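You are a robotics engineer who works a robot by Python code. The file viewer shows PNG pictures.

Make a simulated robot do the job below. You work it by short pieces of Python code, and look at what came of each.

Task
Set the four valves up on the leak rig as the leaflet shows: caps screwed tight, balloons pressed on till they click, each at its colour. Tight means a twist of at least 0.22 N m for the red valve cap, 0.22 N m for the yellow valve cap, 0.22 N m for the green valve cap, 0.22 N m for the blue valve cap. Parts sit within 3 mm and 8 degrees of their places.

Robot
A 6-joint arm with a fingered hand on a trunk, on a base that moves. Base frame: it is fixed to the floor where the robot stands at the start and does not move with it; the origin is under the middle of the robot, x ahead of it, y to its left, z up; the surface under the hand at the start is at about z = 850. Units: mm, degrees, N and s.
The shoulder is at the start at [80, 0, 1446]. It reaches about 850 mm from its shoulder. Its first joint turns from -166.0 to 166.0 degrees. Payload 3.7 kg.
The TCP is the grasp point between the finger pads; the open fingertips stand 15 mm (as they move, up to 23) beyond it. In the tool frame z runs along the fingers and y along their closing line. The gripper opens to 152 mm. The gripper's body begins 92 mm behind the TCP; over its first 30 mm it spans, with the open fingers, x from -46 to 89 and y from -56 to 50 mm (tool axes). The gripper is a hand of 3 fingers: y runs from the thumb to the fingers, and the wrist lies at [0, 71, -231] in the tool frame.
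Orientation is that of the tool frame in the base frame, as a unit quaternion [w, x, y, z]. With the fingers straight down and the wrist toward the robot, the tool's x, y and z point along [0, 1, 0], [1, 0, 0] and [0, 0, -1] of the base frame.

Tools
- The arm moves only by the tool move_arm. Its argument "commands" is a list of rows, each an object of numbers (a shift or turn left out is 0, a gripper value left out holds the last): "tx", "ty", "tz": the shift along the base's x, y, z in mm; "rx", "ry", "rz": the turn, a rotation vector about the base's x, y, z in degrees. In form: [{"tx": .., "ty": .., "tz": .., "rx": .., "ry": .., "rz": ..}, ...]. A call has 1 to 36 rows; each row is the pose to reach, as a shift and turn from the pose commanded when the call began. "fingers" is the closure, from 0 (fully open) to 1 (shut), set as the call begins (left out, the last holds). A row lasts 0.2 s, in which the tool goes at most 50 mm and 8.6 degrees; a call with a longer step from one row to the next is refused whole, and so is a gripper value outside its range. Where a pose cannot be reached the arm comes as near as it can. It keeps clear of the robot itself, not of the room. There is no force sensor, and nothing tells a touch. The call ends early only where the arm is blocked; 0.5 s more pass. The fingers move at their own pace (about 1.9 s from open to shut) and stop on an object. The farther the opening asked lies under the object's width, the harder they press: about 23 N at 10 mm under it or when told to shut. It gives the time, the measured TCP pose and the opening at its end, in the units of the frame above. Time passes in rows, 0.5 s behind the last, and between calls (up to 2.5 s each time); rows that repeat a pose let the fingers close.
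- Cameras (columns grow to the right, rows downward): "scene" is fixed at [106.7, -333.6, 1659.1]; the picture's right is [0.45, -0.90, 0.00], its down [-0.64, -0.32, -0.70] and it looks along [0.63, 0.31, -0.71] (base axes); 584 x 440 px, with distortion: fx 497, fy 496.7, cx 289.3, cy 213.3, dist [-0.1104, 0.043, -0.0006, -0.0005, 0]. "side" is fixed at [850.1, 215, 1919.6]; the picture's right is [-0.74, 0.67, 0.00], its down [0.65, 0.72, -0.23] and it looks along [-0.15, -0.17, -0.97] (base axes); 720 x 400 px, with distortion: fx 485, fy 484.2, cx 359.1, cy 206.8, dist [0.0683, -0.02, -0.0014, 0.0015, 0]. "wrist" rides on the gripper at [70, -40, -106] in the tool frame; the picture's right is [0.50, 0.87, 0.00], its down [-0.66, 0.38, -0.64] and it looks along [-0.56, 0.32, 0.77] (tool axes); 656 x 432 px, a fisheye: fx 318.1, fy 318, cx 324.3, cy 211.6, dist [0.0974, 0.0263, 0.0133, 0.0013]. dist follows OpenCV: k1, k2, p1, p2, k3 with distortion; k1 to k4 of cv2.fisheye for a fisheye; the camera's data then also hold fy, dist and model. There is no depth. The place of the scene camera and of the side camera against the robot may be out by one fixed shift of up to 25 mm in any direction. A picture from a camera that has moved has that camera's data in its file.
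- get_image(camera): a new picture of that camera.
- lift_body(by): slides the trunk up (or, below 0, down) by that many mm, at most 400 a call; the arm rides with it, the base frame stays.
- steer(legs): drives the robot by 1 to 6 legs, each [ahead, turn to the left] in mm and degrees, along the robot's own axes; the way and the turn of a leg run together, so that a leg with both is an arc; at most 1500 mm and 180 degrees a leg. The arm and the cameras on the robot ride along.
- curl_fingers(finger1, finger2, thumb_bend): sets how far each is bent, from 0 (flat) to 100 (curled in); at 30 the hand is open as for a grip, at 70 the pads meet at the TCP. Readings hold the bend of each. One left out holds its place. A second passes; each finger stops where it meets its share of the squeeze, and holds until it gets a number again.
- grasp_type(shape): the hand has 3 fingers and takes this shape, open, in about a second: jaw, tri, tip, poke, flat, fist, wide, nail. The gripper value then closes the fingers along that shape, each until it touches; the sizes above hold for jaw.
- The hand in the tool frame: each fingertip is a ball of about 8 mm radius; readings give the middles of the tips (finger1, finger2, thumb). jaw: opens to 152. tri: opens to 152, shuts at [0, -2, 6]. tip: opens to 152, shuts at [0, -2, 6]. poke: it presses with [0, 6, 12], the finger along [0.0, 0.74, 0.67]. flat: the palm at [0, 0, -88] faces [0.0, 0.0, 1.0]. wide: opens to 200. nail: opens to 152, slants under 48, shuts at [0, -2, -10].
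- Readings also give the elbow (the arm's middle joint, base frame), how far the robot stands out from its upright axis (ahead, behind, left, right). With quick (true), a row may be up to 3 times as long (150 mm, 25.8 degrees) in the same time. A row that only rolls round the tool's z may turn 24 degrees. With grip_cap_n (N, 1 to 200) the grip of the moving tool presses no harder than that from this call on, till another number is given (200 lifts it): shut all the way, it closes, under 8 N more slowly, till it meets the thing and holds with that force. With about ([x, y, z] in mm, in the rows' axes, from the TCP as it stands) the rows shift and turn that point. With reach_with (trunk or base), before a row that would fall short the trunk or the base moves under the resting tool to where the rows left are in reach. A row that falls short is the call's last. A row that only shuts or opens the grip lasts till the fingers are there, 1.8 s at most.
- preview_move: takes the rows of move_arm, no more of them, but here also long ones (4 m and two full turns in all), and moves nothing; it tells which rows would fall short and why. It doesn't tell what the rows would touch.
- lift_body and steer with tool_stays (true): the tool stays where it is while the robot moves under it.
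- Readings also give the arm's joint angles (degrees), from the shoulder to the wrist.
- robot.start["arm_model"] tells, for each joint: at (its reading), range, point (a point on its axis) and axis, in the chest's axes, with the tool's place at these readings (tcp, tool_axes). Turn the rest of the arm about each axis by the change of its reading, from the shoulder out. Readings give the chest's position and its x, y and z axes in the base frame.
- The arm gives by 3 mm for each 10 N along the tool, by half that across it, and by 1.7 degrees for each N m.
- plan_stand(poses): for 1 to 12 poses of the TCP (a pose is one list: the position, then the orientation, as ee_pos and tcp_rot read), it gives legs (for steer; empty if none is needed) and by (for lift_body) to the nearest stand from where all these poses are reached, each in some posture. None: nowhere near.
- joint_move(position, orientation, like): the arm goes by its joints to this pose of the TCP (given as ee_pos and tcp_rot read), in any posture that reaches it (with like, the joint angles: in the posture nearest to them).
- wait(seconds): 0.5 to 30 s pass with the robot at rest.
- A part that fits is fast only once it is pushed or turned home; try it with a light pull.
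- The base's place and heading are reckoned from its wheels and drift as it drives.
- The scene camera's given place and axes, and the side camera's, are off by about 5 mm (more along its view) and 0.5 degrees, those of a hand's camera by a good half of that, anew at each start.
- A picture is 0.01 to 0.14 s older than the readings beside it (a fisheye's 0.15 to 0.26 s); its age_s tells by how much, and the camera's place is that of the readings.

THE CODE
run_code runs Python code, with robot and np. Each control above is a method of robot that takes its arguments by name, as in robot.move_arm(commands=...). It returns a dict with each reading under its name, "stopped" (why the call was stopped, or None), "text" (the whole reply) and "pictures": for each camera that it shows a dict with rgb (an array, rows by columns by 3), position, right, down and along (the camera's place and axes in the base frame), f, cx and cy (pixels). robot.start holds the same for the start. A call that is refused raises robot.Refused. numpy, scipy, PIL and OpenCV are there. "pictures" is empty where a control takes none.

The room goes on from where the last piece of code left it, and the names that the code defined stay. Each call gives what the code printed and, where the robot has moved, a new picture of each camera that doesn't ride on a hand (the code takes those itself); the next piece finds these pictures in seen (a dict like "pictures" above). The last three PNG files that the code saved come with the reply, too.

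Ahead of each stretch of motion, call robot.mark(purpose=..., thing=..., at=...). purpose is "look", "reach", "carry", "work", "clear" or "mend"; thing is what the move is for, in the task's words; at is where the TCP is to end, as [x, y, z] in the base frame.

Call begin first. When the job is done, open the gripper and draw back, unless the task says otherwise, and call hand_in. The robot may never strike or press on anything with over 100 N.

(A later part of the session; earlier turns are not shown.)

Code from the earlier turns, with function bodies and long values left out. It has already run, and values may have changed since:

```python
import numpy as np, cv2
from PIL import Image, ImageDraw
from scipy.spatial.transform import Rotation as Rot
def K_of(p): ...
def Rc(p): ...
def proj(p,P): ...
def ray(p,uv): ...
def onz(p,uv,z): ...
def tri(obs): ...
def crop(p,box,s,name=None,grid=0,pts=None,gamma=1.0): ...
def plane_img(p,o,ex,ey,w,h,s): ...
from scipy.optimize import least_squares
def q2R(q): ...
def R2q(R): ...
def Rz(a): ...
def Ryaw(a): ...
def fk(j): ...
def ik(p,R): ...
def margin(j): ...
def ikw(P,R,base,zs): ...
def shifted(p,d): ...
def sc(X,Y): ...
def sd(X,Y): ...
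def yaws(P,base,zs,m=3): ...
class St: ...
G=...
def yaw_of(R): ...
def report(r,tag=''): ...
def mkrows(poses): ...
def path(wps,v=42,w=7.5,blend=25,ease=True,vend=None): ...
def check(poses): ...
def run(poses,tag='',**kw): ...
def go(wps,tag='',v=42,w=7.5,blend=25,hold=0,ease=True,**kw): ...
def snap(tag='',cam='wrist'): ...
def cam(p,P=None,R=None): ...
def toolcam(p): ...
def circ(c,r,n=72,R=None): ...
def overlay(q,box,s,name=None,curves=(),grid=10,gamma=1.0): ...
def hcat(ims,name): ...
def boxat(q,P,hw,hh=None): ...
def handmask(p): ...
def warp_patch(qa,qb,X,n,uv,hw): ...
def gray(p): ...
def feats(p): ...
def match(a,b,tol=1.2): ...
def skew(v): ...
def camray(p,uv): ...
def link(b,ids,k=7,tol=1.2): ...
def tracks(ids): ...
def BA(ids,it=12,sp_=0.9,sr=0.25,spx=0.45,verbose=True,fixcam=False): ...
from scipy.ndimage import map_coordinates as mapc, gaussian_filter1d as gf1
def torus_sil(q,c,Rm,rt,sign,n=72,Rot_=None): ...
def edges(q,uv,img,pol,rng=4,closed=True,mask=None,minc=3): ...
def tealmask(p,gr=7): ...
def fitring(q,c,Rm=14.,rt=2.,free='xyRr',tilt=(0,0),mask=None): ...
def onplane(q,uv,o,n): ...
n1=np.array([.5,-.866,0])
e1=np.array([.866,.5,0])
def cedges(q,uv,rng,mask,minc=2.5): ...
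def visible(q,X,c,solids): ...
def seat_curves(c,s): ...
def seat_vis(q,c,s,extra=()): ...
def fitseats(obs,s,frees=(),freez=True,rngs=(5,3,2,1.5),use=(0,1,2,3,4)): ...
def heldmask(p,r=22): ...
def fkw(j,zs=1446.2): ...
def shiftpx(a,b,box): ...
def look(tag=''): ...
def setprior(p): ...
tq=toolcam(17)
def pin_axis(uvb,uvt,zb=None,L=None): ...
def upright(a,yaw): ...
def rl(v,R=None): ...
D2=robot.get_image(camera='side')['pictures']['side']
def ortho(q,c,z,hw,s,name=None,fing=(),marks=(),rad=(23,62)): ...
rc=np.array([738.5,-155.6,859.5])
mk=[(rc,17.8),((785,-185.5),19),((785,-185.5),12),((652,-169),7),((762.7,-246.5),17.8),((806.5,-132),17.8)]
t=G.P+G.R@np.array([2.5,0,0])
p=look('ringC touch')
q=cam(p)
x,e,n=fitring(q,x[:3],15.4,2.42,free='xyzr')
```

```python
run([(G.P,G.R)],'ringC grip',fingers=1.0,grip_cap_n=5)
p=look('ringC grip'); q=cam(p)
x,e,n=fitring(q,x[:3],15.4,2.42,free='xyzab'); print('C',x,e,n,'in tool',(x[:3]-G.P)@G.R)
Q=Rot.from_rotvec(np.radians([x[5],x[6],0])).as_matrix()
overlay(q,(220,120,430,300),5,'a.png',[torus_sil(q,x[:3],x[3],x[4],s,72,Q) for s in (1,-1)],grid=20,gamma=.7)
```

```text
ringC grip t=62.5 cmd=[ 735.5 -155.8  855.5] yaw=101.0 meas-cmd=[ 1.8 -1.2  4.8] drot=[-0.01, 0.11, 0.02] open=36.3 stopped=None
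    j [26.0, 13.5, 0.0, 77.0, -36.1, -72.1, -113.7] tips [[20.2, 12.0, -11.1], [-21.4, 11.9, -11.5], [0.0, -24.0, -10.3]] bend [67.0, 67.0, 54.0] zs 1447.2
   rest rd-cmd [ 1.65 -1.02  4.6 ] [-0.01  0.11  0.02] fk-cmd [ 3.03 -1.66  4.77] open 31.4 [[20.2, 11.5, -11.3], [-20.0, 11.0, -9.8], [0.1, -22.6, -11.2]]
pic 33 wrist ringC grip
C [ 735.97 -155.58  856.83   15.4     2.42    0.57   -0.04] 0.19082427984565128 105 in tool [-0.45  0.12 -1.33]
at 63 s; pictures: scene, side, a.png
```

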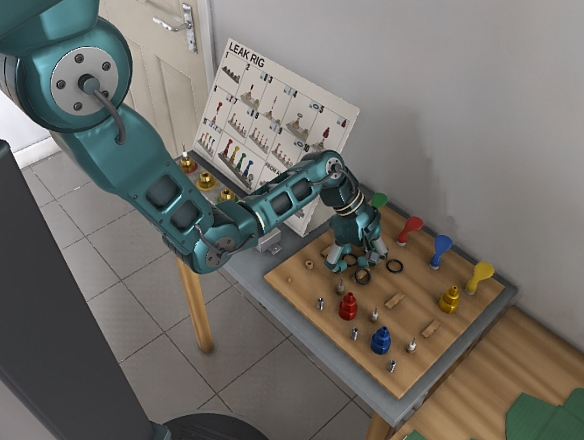

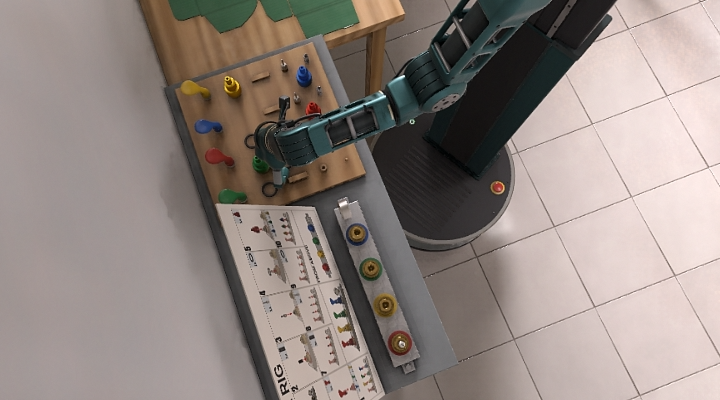

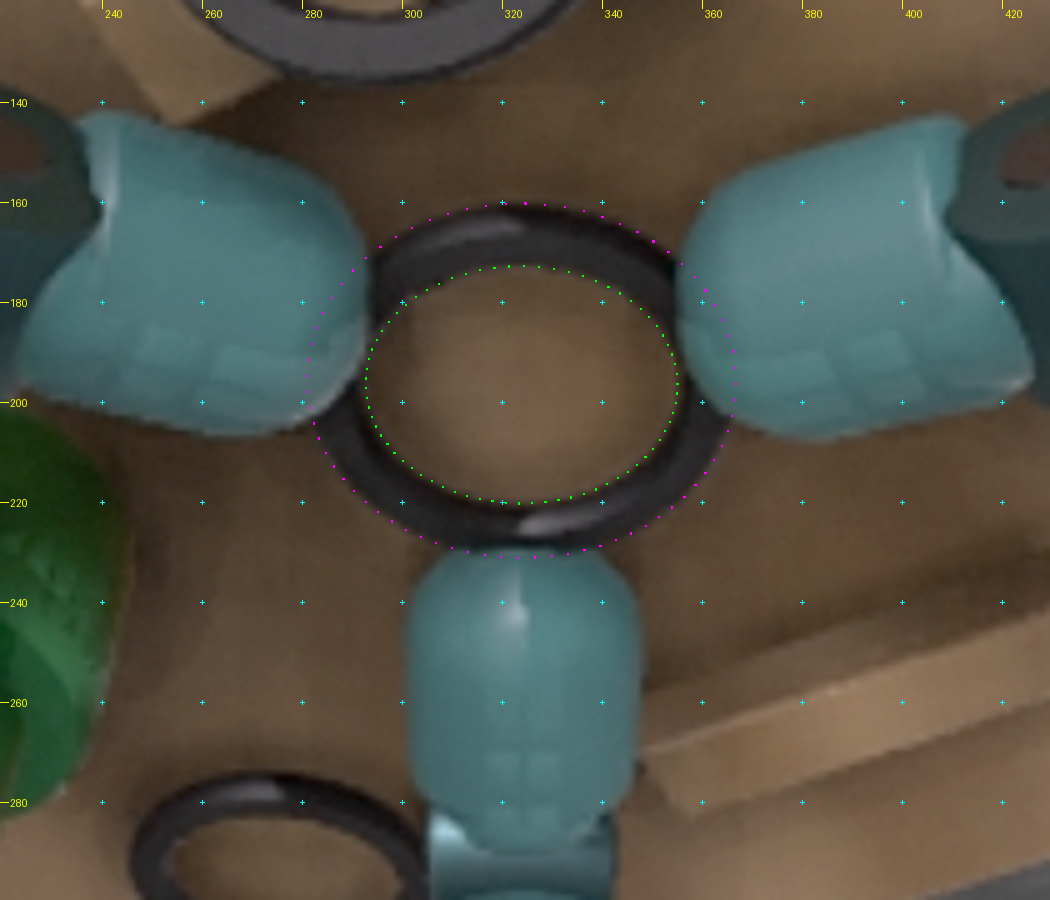

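```python
robot.mark(purpose='carry',thing='O-ring to the red valve',at=[815,301,890])
go([((G.P[0],G.P[1],887.5),None)],'ringC lift',v=8,ease=False)
p=look('ringC lift'); q=cam(p)
crop(p,(180,60,470,300),4,'a.png',grid=20,gamma=.8)
```

```text
ringC lift t=64.3 cmd=[ 735.5 -155.8  887.5] yaw=101.0 meas-cmd=[ 0.5 -0.7  0.3] drot=[0.09, 0.24, 0.02] open=30.3 stopped=None
    j [25.9, 13.1, 0.0, 83.9, -35.0, -77.6, -117.7] tips [[20.3, 11.4, -9.7], [-18.7, 10.7, -9.2], [0.4, -24.2, -10.9]] bend [68.0, 68.0, 53.0] zs 1446.4
   rest rd-cmd [ 0.45 -0.92  0.2 ] [0.09 0.24 0.02] fk-cmd [ 2.52 -1.28  1.05] open 30.2 [[20.3, 11.4, -9.7], [-18.7, 10.7, -9.2], [0.4, -24.2, -10.9]]
pic 34 wrist ringC lift
at 65 s; pictures: scene, side, a.png
```

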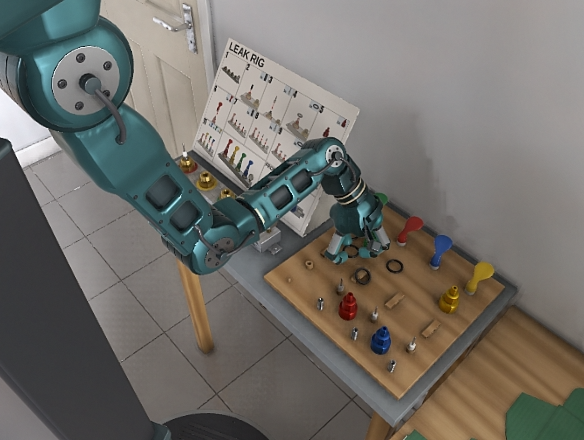

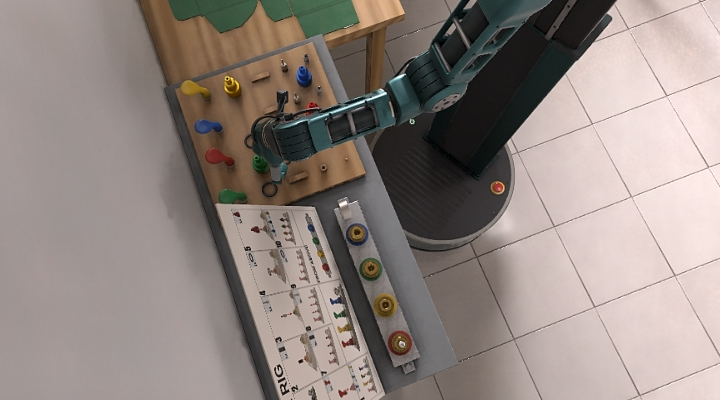

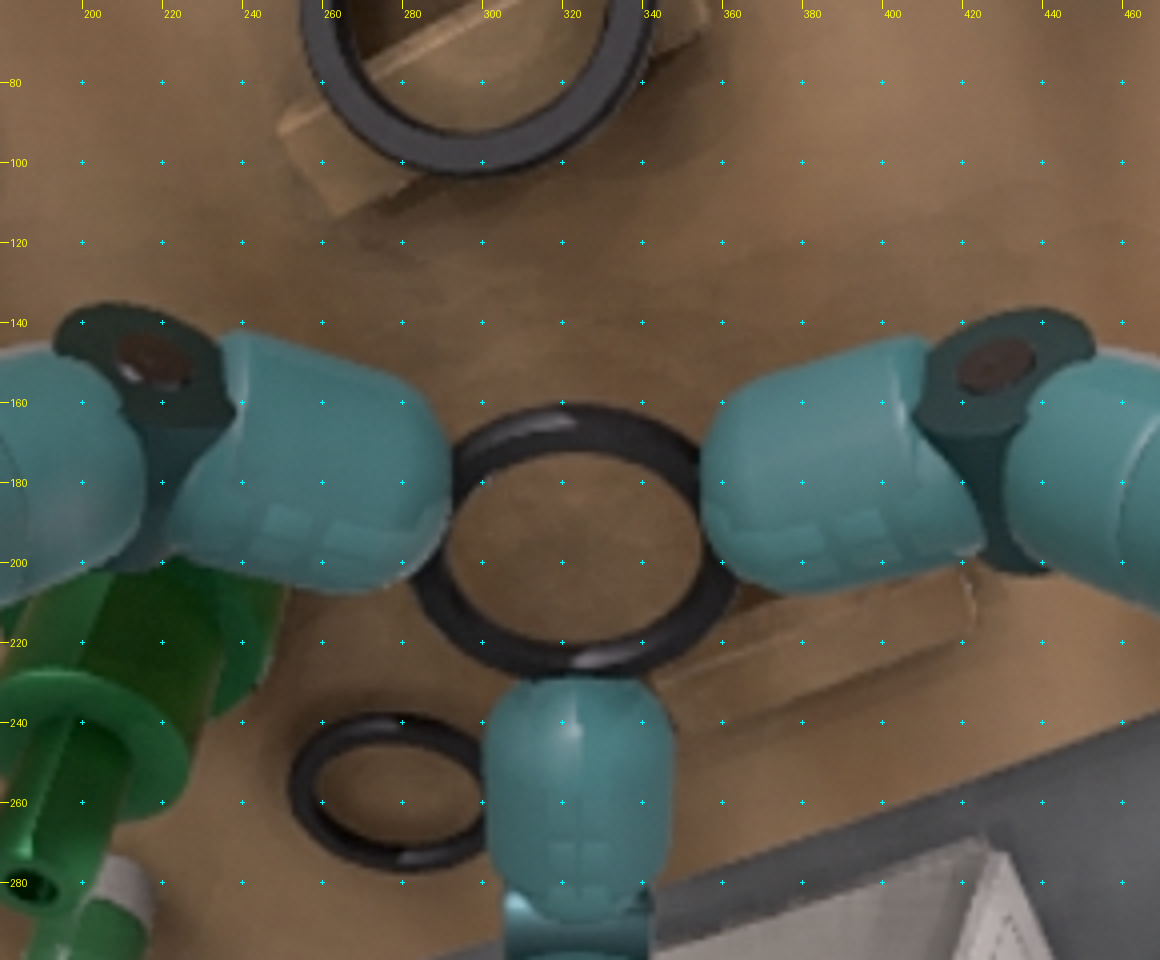

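```python
def heldring(p,c0=(-0.5,0,-1)):
    q=cam(p); x,e,n=fitring(q,G.P+G.R@np.array(c0),15.4,2.42,free='xyzab')
    Q=Rot.from_rotvec(np.radians([x[5],x[6],0])).as_matrix(); return (x[:3]-G.P)@G.R,G.R.T@Q@np.array([0,0,-1.]),x,Q,e,n
hc,ha,x,Q,e,n=heldring(p); print(hc,ha,x,e,n)
Rp=upright(ha,159); tgt=G.seat['R']+[0,0,56]-Rp@hc
robot.mark(purpose='carry',thing='O-ring to the red valve',at=[float(v) for v in tgt])
go([((733,-152,935),103),((705,-40,970),128),((803,272,972),Rp),(tgt,Rp)],'ring hoverR',v=42,blend=30)
p=look('ring hoverR'); q=cam(p)
hc,ha,x,Q,e,n=heldring(p); print(hc,ha,x,e,n)
def ringmask(p,x,Q):
    m=tealmask(p).astype(np.uint8); cv2.polylines(m,[proj(cam(p),circ(x[:3],15.4,72,Q)).round().astype(np.int32)],True,1,18); return m>0
pin=[(5.6,0,22),(2,22,44)]
cs,_,e=fitseats([(q,'R',ringmask(p,x,Q),pin)],G.ss,use=(0,1,2,3)); print(cs,e,'ring-seat',x[:3]-cs['R'])
overlay(q,(240,70,410,260),5,'a.png',seat_curves(cs['R'],G.ss)[:4]+[torus_sil(q,x[:3],x[3],x[4],1,72,Q)],grid=10)
```

```text
[-0.17 -0.34 -2.  ] [-0.   -0.01  1.  ] [ 735.78 -156.08  889.5    15.4     2.42   -0.35   -0.23] 0.16873978593027705 102
ring hoverR t=68.3 cmd=[814.9 301.2 957.3] yaw=159.0 meas-cmd=[ 0.5 -0.4 -1.1] drot=[-0.34, -0.11, 0.13] open=30.5 stopped=None
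    j [-30.2, 34.3, 0.0, 64.1, -34.2, -77.8, -120.2] tips [[18.9, 11.2, -11.3], [-19.1, 10.9, -11.0], [0.4, -24.5, -10.0]] bend [69.0, 69.0, 53.0] zs 1446.4
   rest rd-cmd [ 1.09  0.14 -0.6 ] [-0.34 -0.11  0.13] fk-cmd [ 1.31  0.64 -0.3 ] open 30.5 [[18.9, 11.2, -11.3], [-19.1, 10.9, -11.0], [0.4, -24.5, -10.0]]
pic 35 wrist ring hoverR
[-0.48 -0.54 -1.88] [-0.01  0.02  1.  ] [815.6  301.41 959.18  15.4    2.42   1.13   1.09] 0.12736762242124183 102
{'R': array([815.51, 300.02, 904.6 ])} (0.17, 175) ring-seat [ 0.09  1.4  54.58]
at 69 s; pictures: scene, side, a.png
```

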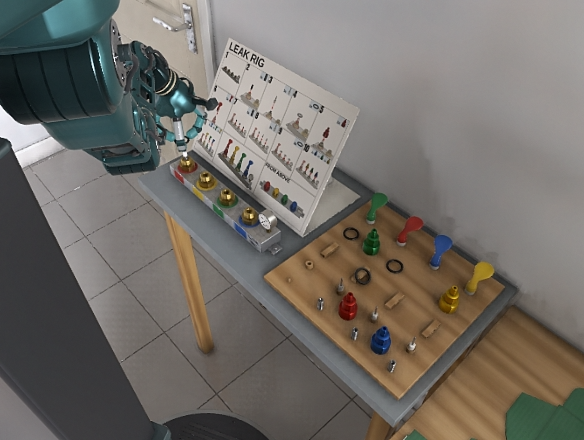

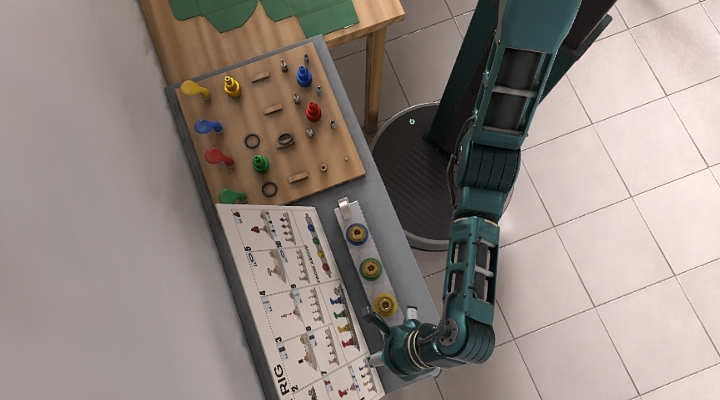

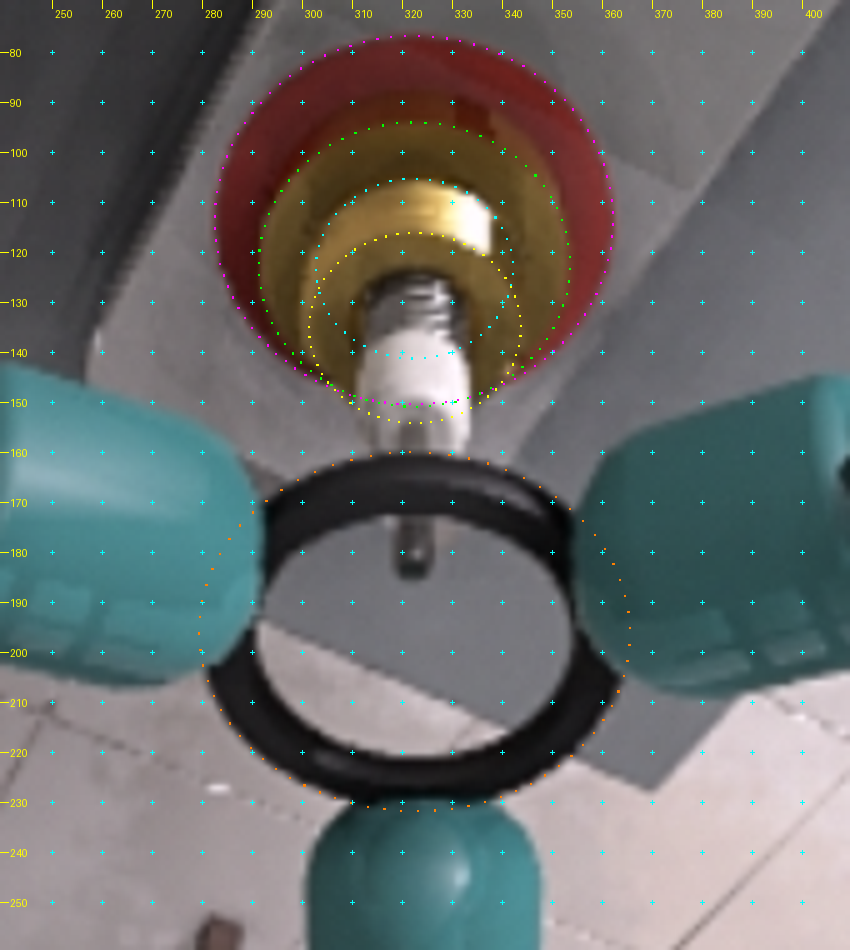

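```python
Rp=upright(np.array([-0.005,0.01,1.]),159); tgt=np.array([815.4,300.8,903.3+5.5])-Rp@hc
go([(tgt,Rp)],'ring aboveR',v=16)
p=look('ring aboveR'); q=cam(p)
hc,ha,x,Q,e,n=heldring(p); print(hc,ha,x,e,n)
cs,_,e=fitseats([(q,'R',ringmask(p,x,Q),pin)],G.ss,use=(0,1,2,3)); print(cs,e,'ring-seat',x[:3]-cs['R'])
overlay(q,(250,100,400,260),6,'a.png',seat_curves(cs['R'],G.ss)[:4]+[torus_sil(q,x[:3],x[3],x[4],-1,72,Q)],grid=10)
```

```text
ring aboveR t=70.3 cmd=[814.7 300.5 906.9] yaw=159.0 meas-cmd=[0.9 0.4 0.6] drot=[0.03, 0.27, 0.22] open=30.5 stopped=None
    j [-30.4, 34.7, 0.0, 52.4, -36.9, -68.4, -113.1] tips [[18.9, 11.2, -11.3], [-19.1, 10.9, -11.0], [0.4, -24.5, -10.0]] bend [69.0, 69.0, 53.0] zs 1446.4
   rest rd-cmd [0.86 0.37 0.69] [0.03 0.27 0.22] fk-cmd [1.28 0.17 1.21] open 30.5 [[18.9, 11.2, -11.3], [-19.1, 10.9, -11.0], [0.4, -24.5, -10.0]]
pic 36 wrist ring aboveR
[-0.69 -0.37 -1.52] [-0.02  0.01  1.  ] [815.32 301.06 908.44  15.4    2.42   1.02  -0.49] 0.2357442068056006 96
{'R': array([816.01, 300.79, 903.21])} (0.17, 85) ring-seat [-0.69  0.26  5.23]
at 71 s; pictures: scene, side, a.png
```

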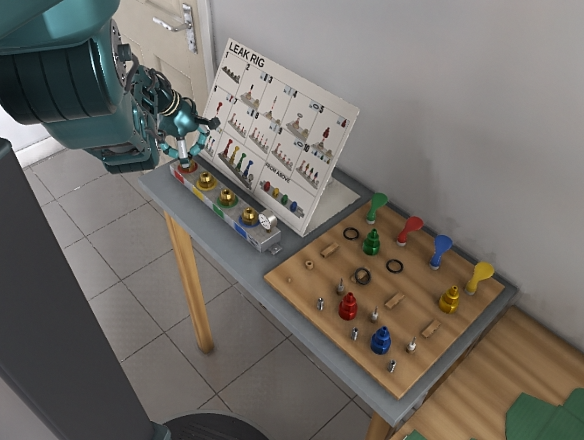

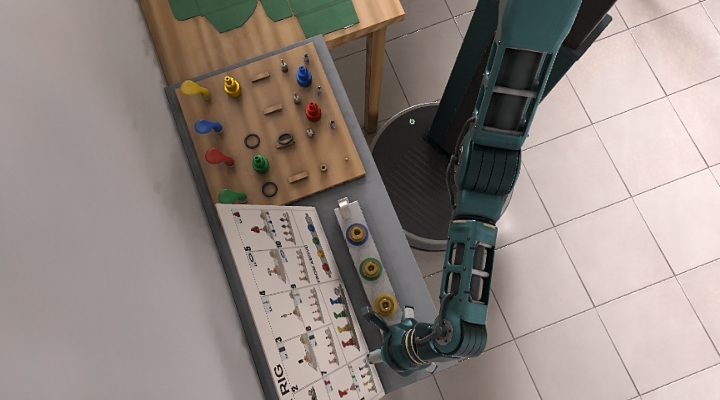

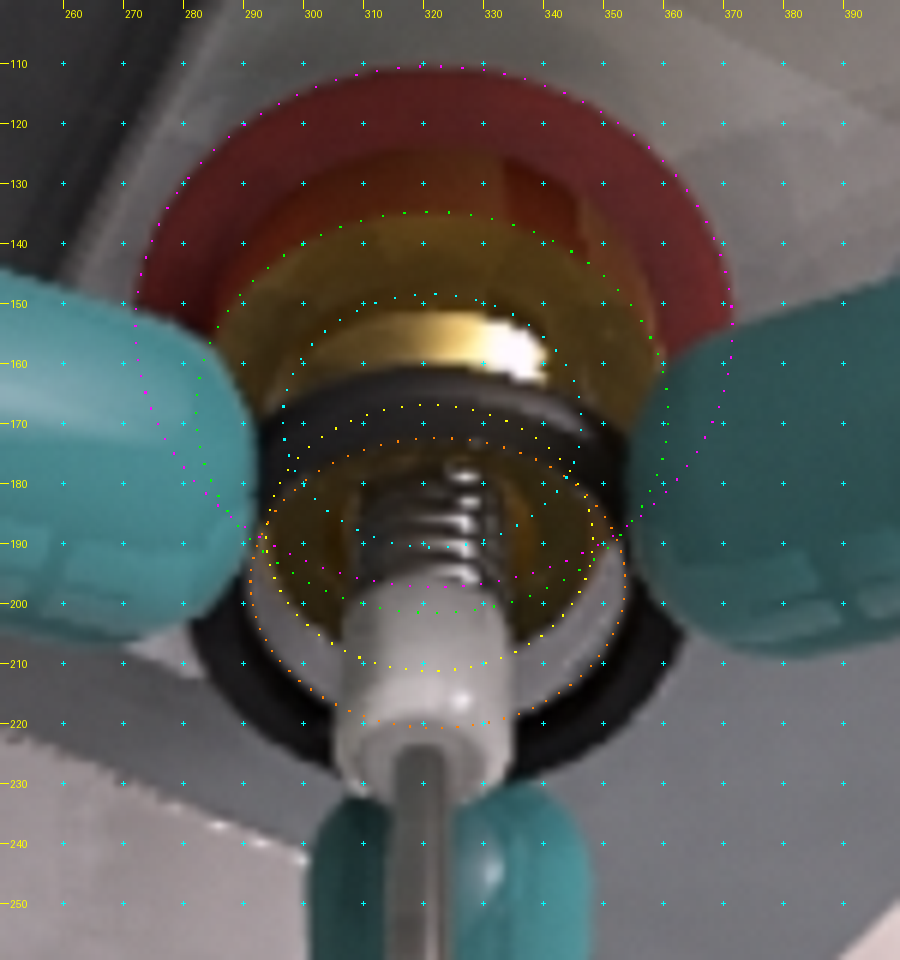

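```python
t=G.P+[0.55,-0.2,0]
go([(t+[0,0,-3],None),(t+[0,0,-17],None)],'ring onR',v=4,blend=0,ease=False)
p=look('ring onR'); q=cam(p)
hc,ha,x,Q,e,n=heldring(p); print(hc,ha,x,e,n)
cs,_,e=fitseats([(q,'R',ringmask(p,x,Q),pin)],G.ss,use=(0,)); print(cs,e,'ring-seat',x[:3]-cs['R'])
overlay(q,(250,110,400,290),6,'a.png',seat_curves(cs['R'],G.ss)[:2]+[torus_sil(q,x[:3],x[3],x[4],-1,72,Q)],grid=10,gamma=.8)
```

```text
ring onR t=72.3 cmd=[815.3 300.3 889.9] yaw=159.0 meas-cmd=[ 1.6 -0.7  0.7] drot=[-0.0, 0.11, 0.22] open=30.9 stopped=None
    j [-30.2, 35.9, 0.0, 46.4, -38.2, -64.4, -109.9] tips [[18.9, 11.2, -11.3], [-19.1, 10.9, -11.0], [0.2, -24.6, -10.4]] bend [69.0, 69.0, 53.0] zs 1446.4
   rest rd-cmd [ 1.51 -0.73  0.79] [0.03 0.27 0.22] fk-cmd [ 1.97 -0.41  0.87] open 30.1 [[18.9, 11.2, -11.3], [-19.1, 10.9, -11.0], [0.0, -24.1, -10.3]]
pic 37 wrist ring onR
[ 2.14 -2.47 -6.3 ] [ 0.15 -0.02  0.99] [816.78 297.5  896.25  15.4    2.42  -8.7    1.43] 0.5079817366215957 63
{'R': array([815.74, 301.14, 905.32])} (0.1, 28) ring-seat [ 1.04 -3.64 -9.06]
at 73 s; pictures: scene, side, a.png
```

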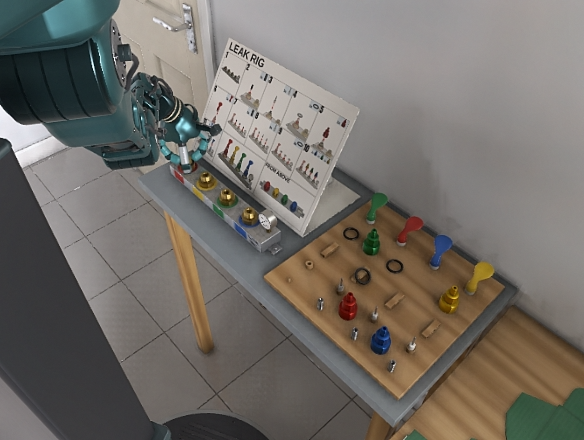

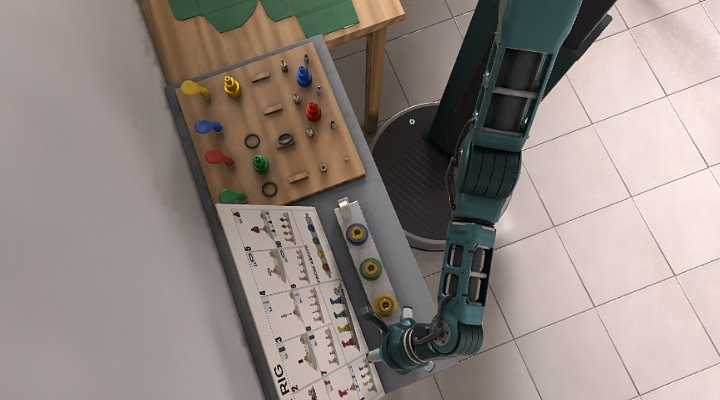

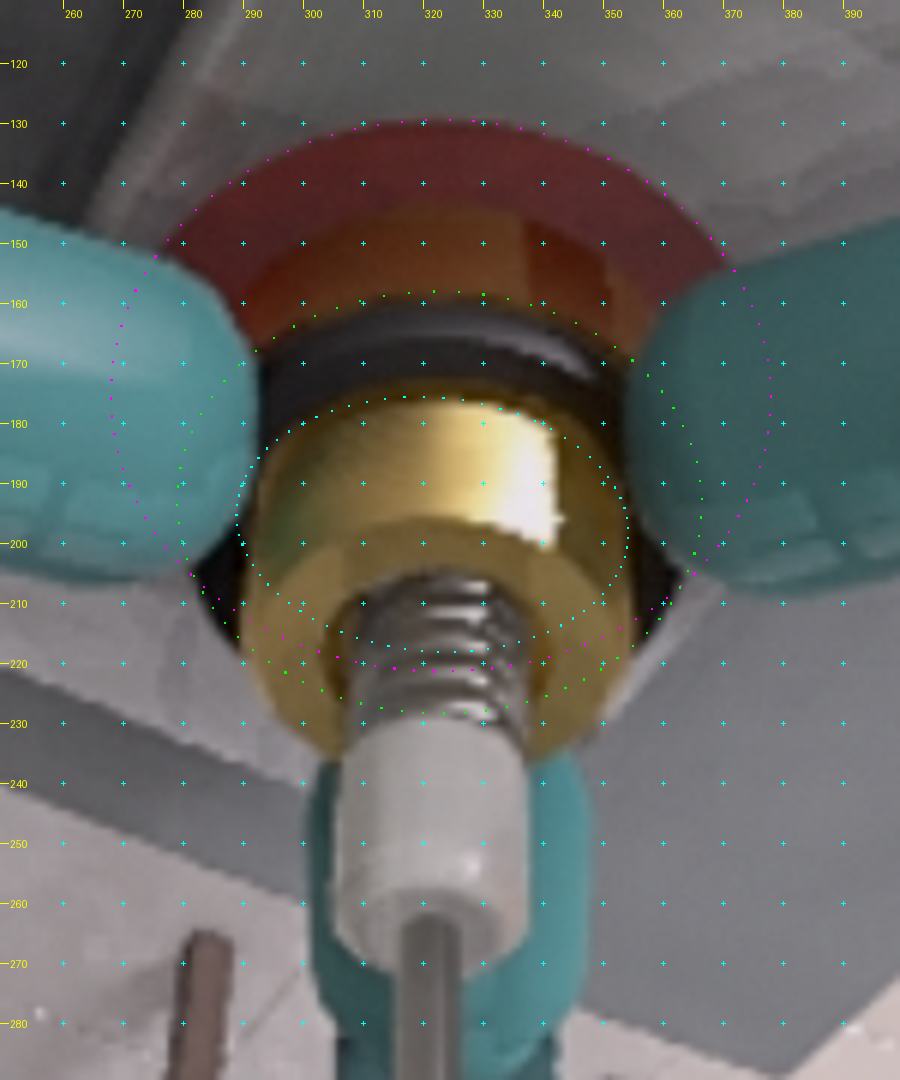

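```python
robot.mark(purpose='clear',thing='O-ring on the red valve',at=[808,280,972])
run([(G.P,G.R)],'rel ring',fingers=0.72)
go([((G.P[0],G.P[1],958),159),((808,280,972),158)],'upR',v=35,blend=8)
p=look('upR ring'); q=cam(p)
cs,_,e=fitseats([(q,'R',tealmask(p),pin+[(17.8,-15.8,-11)])],G.ss,use=(0,3)); print(cs,e); c=cs['R']
overlay(q,boxat(q,c+[0,0,5],50,60),8,'a.png',[circ(c,11.6,40),torus_sil(q,c+[0,0,-13.4],15.4,2.42,1),circ(c+[0,0,44.3],1.8,12)])
hcat([crop(G.pics[28],(115,130,200,225),8,grid=10,gamma=.7),crop(G.pics[19],(0,0,130,80),6,grid=10,gamma=.7)],'b.png')
```

```text
rel ring t=74.0 cmd=[815.3 300.3 889.9] yaw=159.0 meas-cmd=[ 1.3 -0.8  0.4] drot=[0.03, 0.27, 0.22] open=41.7 stopped=None
    j [-30.2, 35.8, 0.0, 46.4, -38.1, -64.4, -109.9] tips [[25.2, 13.7, -10.5], [-25.1, 14.8, -10.6], [-0.1, -29.8, -10.4]] bend [64.0, 64.0, 50.0] zs 1446.4
upR t=75.5 cmd=[808. 280. 972.] yaw=158.0 meas-cmd=[-0.8 -1.   1. ] drot=[0.0, 0.0, 0.24] open=41.7 stopped=None
    j [-28.8, 30.4, 0.0, 74.7, -33.4, -82.7, -124.2] tips [[25.4, 15.5, -9.9], [-25.4, 15.4, -10.6], [-0.1, -29.8, -10.4]] bend [64.0, 64.0, 50.0] zs 1446.4
   rest rd-cmd [-0.8 -1.1  0.9] [-0.06  0.09  0.24] fk-cmd [-0.21 -0.29  1.17] open 41.7 [[25.4, 15.5, -9.9], [-25.4, 15.4, -10.6], [-0.1, -29.8, -10.4]]
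pic 38 wrist upR ring
{'R': array([817.2 , 301.5 , 902.34])} (0.15, 104)
at 76 s; pictures: scene, side, a.png, b.png
```

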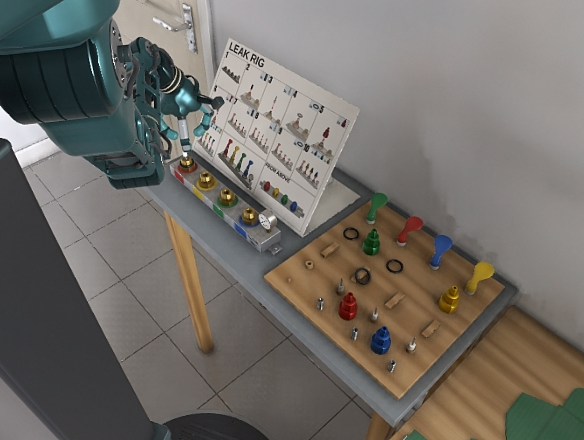

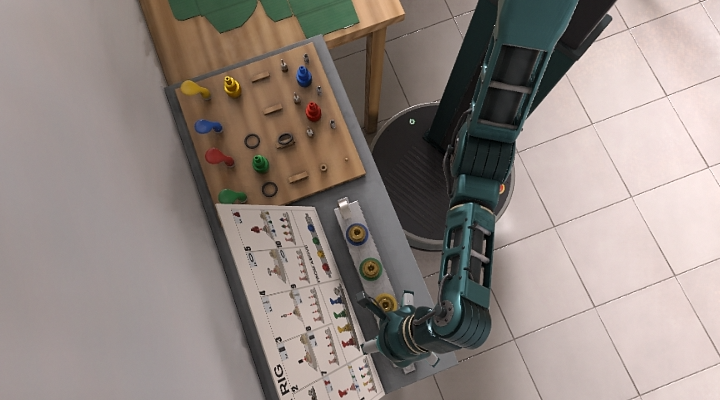

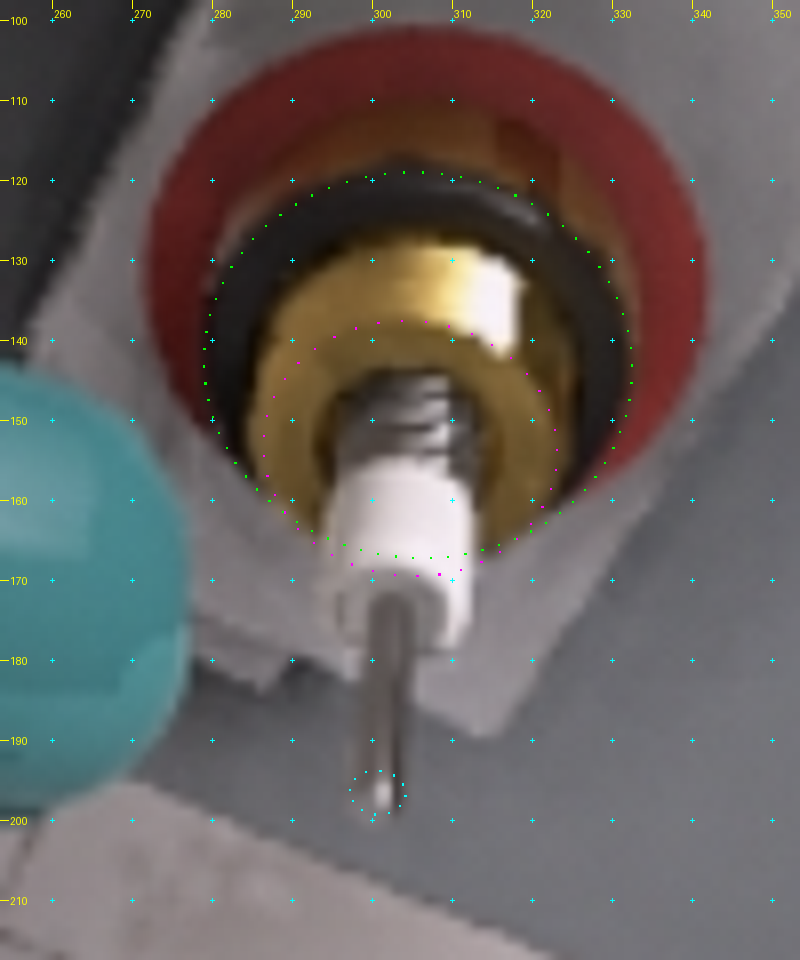

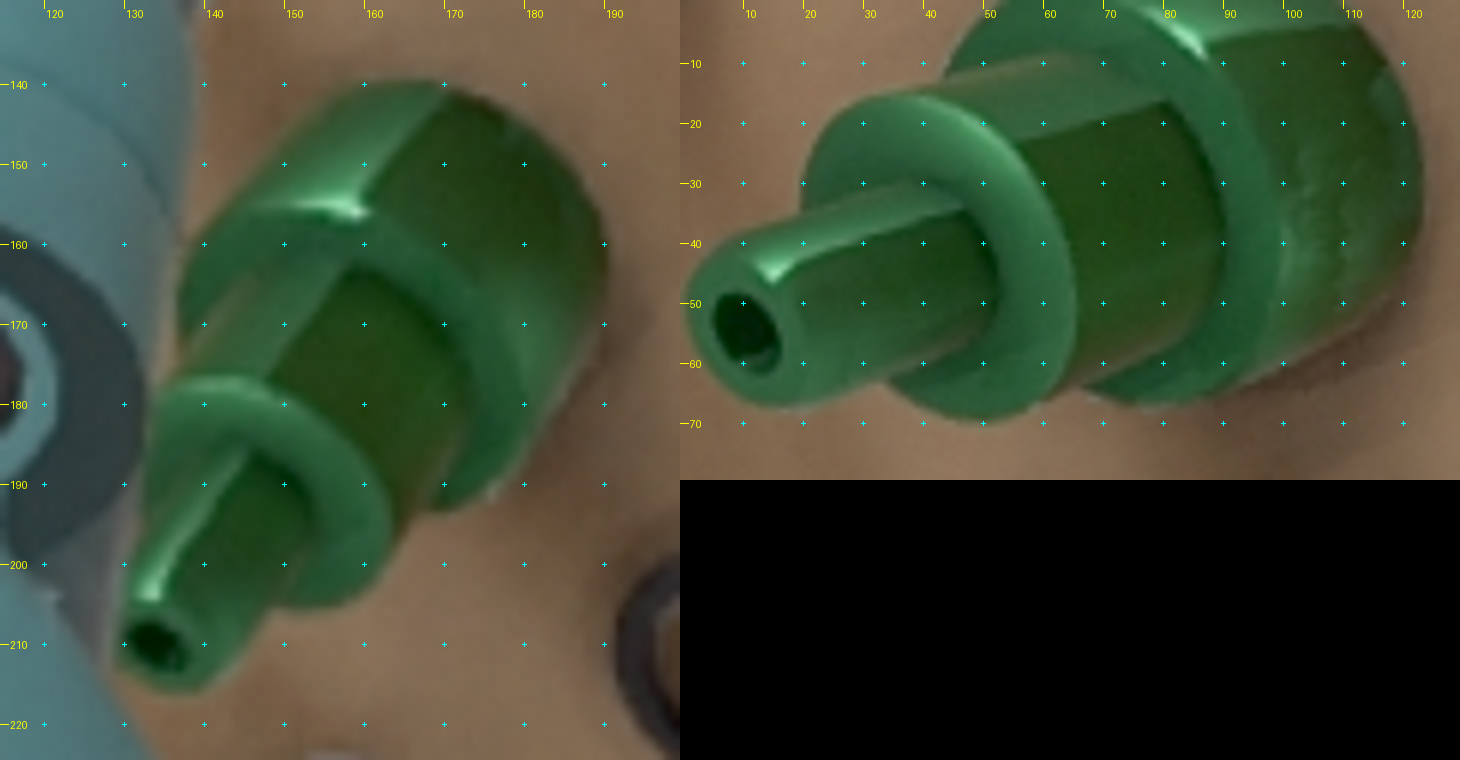

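```python
lib9=r'''
def step_samples(o,prof,n=60):
    """o: camera in the part frame; prof: list of (r,z0,z1). Returns points, tangents, ids (3*k+ 0 bottom, 1 top, 2 side)"""
    a0=np.arctan2(o[1],o[0]); D=np.hypot(o[0],o[1]); P=[];T=[];I=[]
    for k,(r,z0,z1) in enumerate(prof):
        h=np.arccos(min(r/D,.99)); m=NS[k] if k<len(NS) else 24
        a=a0+np.linspace(-h,h,m//2)*.92
        P.append(np.c_[r*np.cos(a),r*np.sin(a),0*a+z0]); T.append(np.c_[-np.sin(a),np.cos(a),0*a]); I+= [3*k]*len(a)
        a=a0+np.linspace(0,2*np.pi,m,endpoint=False)
        P.append(np.c_[r*np.cos(a),r*np.sin(a),0*a+z1]); T.append(np.c_[-np.sin(a),np.cos(a),0*a]); I+= [3*k+1]*len(a)
        for s in (-1,1):
            z=z0+(z1-z0)*np.linspace(.1,.9,8); P.append(np.c_[0*z+r*np.cos(a0+s*h),0*z+r*np.sin(a0+s*h),z]); T.append(np.tile([0,0,1.],(8,1))); I+=[3*k+2]*8
    return np.concatenate(P),np.concatenate(T),np.array(I)
NS=[72,48,28,20]
def step_vis(o,P,I,prof):
    vis=np.ones(len(P),bool)
    for k,(r,z0,z1) in enumerate(prof):
        for z in np.linspace(z0,z1,10):
            t=(z-P[:,2])/(o[2]-P[:,2]); Y=P+(o-P)*t[:,None]
            vis&=~((I//3<k)&(z>P[:,2]+.2)&(np.hypot(Y[:,0],Y[:,1])<r+.8))
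    return vis
def tiltR(a,b): return Rot.from_rotvec(np.radians([a,b,0])).as_matrix()
def step_world(q,x,prof):
    Q=tiltR(x[3],x[4]); o=Q.T@(q['position']-x[:3]); P,T,I=step_samples(o,prof)
    return x[:3]+P@Q.T,T@Q.T,I,step_vis(o,P,I,prof)
def nedges(q,uv,n,rng,mask,minc=2.0):
    s=np.arange(-rng-1,rng+1.01,.2); U=uv[:,None]+n[:,None]*s[None,:,None]; a=q['rgb'].astype(float)
    Y=a@np.array([.299,.587,.114]); ch=[Y,.6*(a[...,0]-Y),.6*(a[...,2]-Y)]
    g=np.sqrt(sum((gf1(mapc(c,[U[...,1],U[...,0]],order=3,mode='nearest'),2.5,axis=1,order=1)*5)**2 for c in ch))
    g=g*np.exp(-.5*(s/(1.6*rng))**2)[None]**(rng>2.2); g[:,:5]=0; g[:,-5:]=0; k=g.argmax(1); ii=np.arange(len(k)); g0,g1,g2=g[ii,k-1],g[ii,k],g[ii,np.minimum(k+1,len(s)-1)]
    off=s[k]+.2*np.clip(.5*(g0-g2)/(g0-2*g1+g2-1e-9),-1,1); ok=(g1>minc)&(k>5)&(k<len(s)-6)
    ok&=(uv[:,0]>3)&(uv[:,0]<a.shape[1]-4)&(uv[:,1]>3)&(uv[:,1]<a.shape[0]-4)
    ok&=~mask[np.clip(uv[:,1].round().astype(int),0,a.shape[0]-1),np.clip(uv[:,0].round().astype(int),0,a.shape[1]-1)]
    return uv+n*off[:,None],ok
def mkprof(s):
    out=[]; z=0
    for r,h in np.reshape(s,(-1,2)): out.append((r,z,h)); z=h
    return out
def fitstep(obs,xs,s,free='xyz',frees=(),rngs=(6,3.5,2,1.5),skip=()):
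    """obs: list of (q,mask); xs: one start pose [x,y,z,a,b] per obs"""
    xs=np.array(xs,float); s=np.array(s,float); idx=['xyzab'.index(k) for k in free]; frees=list(frees); N=len(obs)
    def unpack(v):
        X=xs.copy(); X[:,idx]=v[:N*len(idx)].reshape(N,-1); t=s.copy(); t[frees]=v[N*len(idx):]; return X,t
    v=np.r_[xs[:,idx].ravel(),s[frees]]
    for rng in rngs:
        X,t=unpack(v); Ed=[]
        for (q,mask),x in zip(obs,X):
            P,T,I,vis=step_world(q,x,mkprof(t)); uv=proj(q,P); tt=proj(q,P+.05*T)-uv; tt/=np.linalg.norm(tt,axis=1)[:,None]; n=np.c_[tt[:,1],-tt[:,0]]
            e,ok=nedges(q,uv,n,rng,mask); Ed.append((e,n,ok&vis&~np.isin(I,skip)))
        def res(v):
            X,t=unpack(v)
            return np.concatenate([np.einsum('ni,ni->n',proj(q,step_world(q,x,mkprof(t))[0])-e,n)[ok] for (q,_),x,(e,n,ok) in zip(obs,X,Ed)])
        o=least_squares(res,v,loss='cauchy',f_scale=.4 if rng<3 else 1.); v=o.x
    X,t=unpack(v); return X,t,(round(float(np.median(np.abs(o.fun))),2),len(o.fun))
def stepcurve(q,x,s):
    P,T,I,vis=step_world(q,np.array(x,float),mkprof(s)); return P[vis]
'''
open('lib9.py','w').write(lib9); exec(lib9)
s0=[18.5,22,12,41,5.7,60]
obs=[(cam(a),tealmask(G.pics[a])) for a in (19,28,2,34)]
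xs=[[784,-185,857.5,0,0]]*4
X,sc_,e=fitstep(obs,xs,s0,free='xy',frees=range(6),rngs=(8,6,4,3,2,1.5)); print(X,sc_,e)
hcat([overlay(q,boxat(q,x[:3]+[0,0,32],h),260/h,None,[stepcurve(q,x,sc_)],gamma=.7,grid=20) for (q,m),x,h in list(zip(obs,X,(70,48,50,75)))[:2]],'a.png')
hcat([overlay(q,boxat(q,x[:3]+[0,0,32],h),260/h,None,[stepcurve(q,x,sc_)],gamma=.7,grid=20) for (q,m),x,h in list(zip(obs,X,(70,48,50,75)))[2:]],'b.png')
```

```text
[[ 785.47 -186.06  857.5     0.      0.  ]
 [ 781.8  -185.26  857.5     0.      0.  ]
 [ 784.5  -185.73  857.5     0.      0.  ]
 [ 786.   -184.75  857.5     0.      0.  ]] [16.78 22.85 12.17 42.25  5.56 60.75] (0.31, 705)
at 76 s; pictures: a.png, b.png
```

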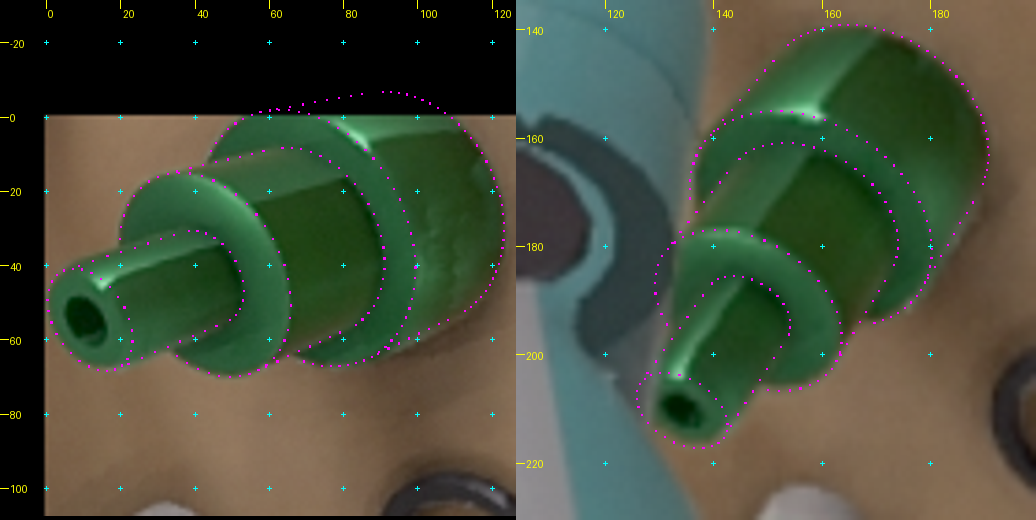

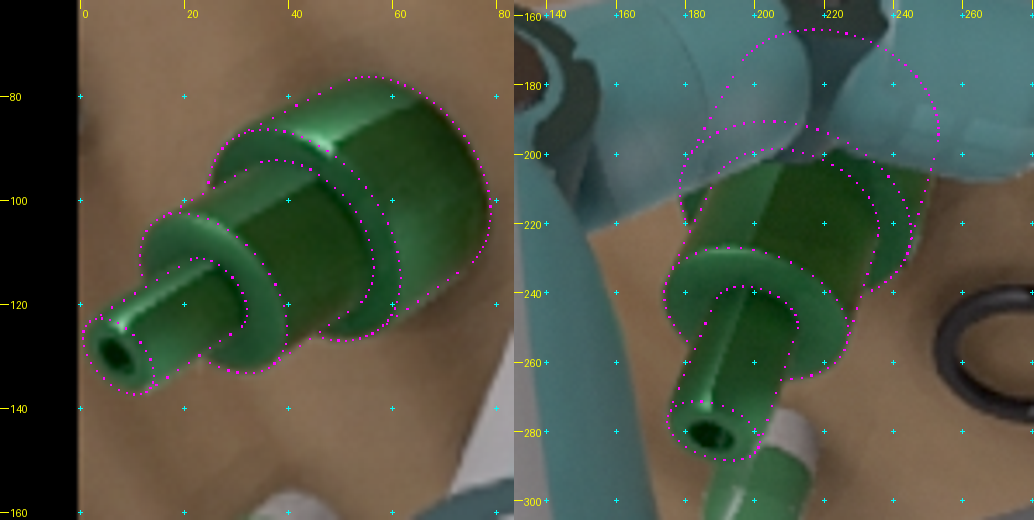

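```python
G.cap=np.array([16.9,22.9,12.2,42.2,5.6,60.8])
G.seat['Y']=np.array([785.8,225.3,903.3]); dv=G.seat['R']-G.seat['Y']; print(dv,np.linalg.norm(dv))
G.seat['G']=G.seat['Y']-dv; G.seat['B']=G.seat['Y']-2*dv; print(G.seat)
def yrange(P,zs,m=3,j4=18):
    az=np.degrees(np.arctan2(P[1]-30,P[0]-369)); ok=[]
    for y in np.arange(az+20,az+180,2):
        j=ikw(P,Ryaw(y),G.base,zs)
        if j is not None and margin(j)>=m and j[3]>=j4: ok.append(y)
    return (round(min(ok)),round(max(ok))) if ok else None
for n in 'RYGB':
    print(n,{zs:(yrange(G.seat[n]+[0,0,27],zs),yrange(G.seat[n]+[0,0,7],zs)) for zs in (1478,1446,1420,1400,1380,1360)})
for k,P in dict(capR=(616,-199,895),capRhi=(616,-199,975),bR=(834,-238,875),bG=(865,-156,875),bB=(801,-320,875),bY=(771,-401,875),S2=(601,-149,884),S3=(570,-231,884),S4=(540,-312,884),P4=(591,-332,882),capY=(715,-368,895),capB=(576,-279,895)).items():
    print(k,{zs:yrange(np.array(P,float),zs) for zs in (1446,1400,1380,1360)})
```

```text
[29.5 75.9  0. ] 81.43132075559132
{'R': array([815.3, 301.2, 903.3]), 'Y': array([785.8, 225.3, 903.3]), 'G': array([756.3, 149.4, 903.3]), 'B': array([726.8,  73.5, 903.3])}
R {1478: ((131, 203), (141, 203)), 1446: ((115, 201), (125, 203)), 1420: ((103, 201), (113, 201)), 1400: ((95, 201), (103, 201)), 1380: ((87, 201), (95, 201)), 1360: ((79, 199), (87, 201))}
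Y {1478: ((65, 195), (81, 197)), 1446: ((87, 195), (53, 195)), 1420: ((99, 195), (91, 195)), 1400: ((107, 195), (99, 195)), 1380: ((113, 193), (107, 195)), 1360: ((119, 193), (113, 193))}
G {1478: ((85, 187), (75, 189)), 1446: ((97, 187), (89, 187)), 1420: ((105, 187), (99, 187)), 1400: ((109, 185), (105, 187)), 1380: ((115, 185), (109, 185)), 1360: ((121, 185), (115, 185))}
B {1478: ((85, 177), (77, 179)), 1446: ((93, 177), (87, 177)), 1420: ((101, 177), (95, 177)), 1400: ((107, 175), (101, 177)), 1380: ((111, 175), (107, 175)), 1360: ((117, 175), (111, 175))}
capR {1446: (37, 129), 1400: (49, 127), 1380: (55, 127), 1360: (61, 125)}
capRhi {1446: (59, 127), 1400: (73, 125), 1380: (79, 123), 1360: (87, 123)}
bR {1446: (94, 142), 1400: (70, 142), 1380: (62, 140), 1360: (54, 140)}
bG {1446: (97, 151), 1400: (73, 151), 1380: (65, 149), 1360: (57, 149)}
bB {1446: (105, 135), 1400: (77, 133), 1380: (69, 133), 1360: (61, 131)}
bY {1446: None, 1400: (103, 125), 1380: (89, 125), 1360: (81, 125)}
S2 {1446: (42, 134), 1400: (56, 132), 1380: (60, 132), 1360: (66, 132)}
S3 {1446: (24, 120), 1400: (38, 118), 1380: (44, 118), 1360: (50, 118)}
S4 {1446: (5, 109), 1400: (21, 107), 1380: (27, 107), 1360: (31, 107)}
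P4 {1446: (-10, 114), 1400: (16, 112), 1380: (24, 112), 1360: (30, 112)}
capY {1446: (57, 123), 1400: (35, 121), 1380: (27, 121), 1360: (19, 121)}
capB {1446: (18, 114), 1400: (32, 114), 1380: (38, 114), 1360: (44, 112)}
at 76 s; pictures: none, as the robot has not moved
```

```python
robot.mark(purpose='reach',thing='red valve cap',at=[616,-199,896])
go([((690,-20,975),115),((616,-199,962),76)],'overCapR',v=46,w=8.2,blend=50)
r=robot.grasp_type(shape='tri'); report(r,'tri')
p=look('overCapR'); q=cam(p)
X,_,e=fitstep([(q,tealmask(p))],[[616,-199,857.5,0,0]],G.cap,free='xyz',rngs=(8,6,4,3,2,1.5)); print(X,e)
overlay(q,(0,0,656,432),2,'a.png',[stepcurve(q,X[0],G.cap)],grid=20)
```

```text
overCapR t=79.2 cmd=[ 616. -199.  962.] yaw=76.0 meas-cmd=[ 2.4  0.7 -0.9] drot=[0.27, 0.31, -0.01] open=41.7 stopped=None
    j [38.6, 4.6, 0.0, 111.2, -38.6, -99.8, -119.5] tips [[25.4, 15.5, -9.9], [-25.4, 15.4, -10.6], [-0.1, -29.8, -10.4]] bend [64.0, 64.0, 50.0] zs 1446.4
tri t=80.1 cmd=[ 616. -199.  962.] yaw=76.0 meas-cmd=[ 2.2  0.8 -0.9] drot=[0.06, 0.45, -0.01] open=144.4 stopped=None
    j [38.6, 4.6, 0.0, 111.3, -38.7, -99.8, -119.5] tips [[70.0, 41.2, 7.3], [-69.9, 40.6, 7.0], [0.3, -83.6, 7.1]] bend [32.0, 32.0, 32.0] zs 1446.4
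   rest rd-cmd [ 2.2  0.8 -0.9] [ 0.06  0.45 -0.01] fk-cmd [ 2.81  0.01 -0.7 ] open 150.3 [[73.1, 42.2, 6.5], [-73.4, 42.9, 5.6], [-0.6, -84.8, 6.1]]
pic 39 wrist overCapR
[[ 616.06 -201.13  858.08    0.      0.  ]] (0.33, 193)
at 81 s; pictures: scene, side, a.png
```

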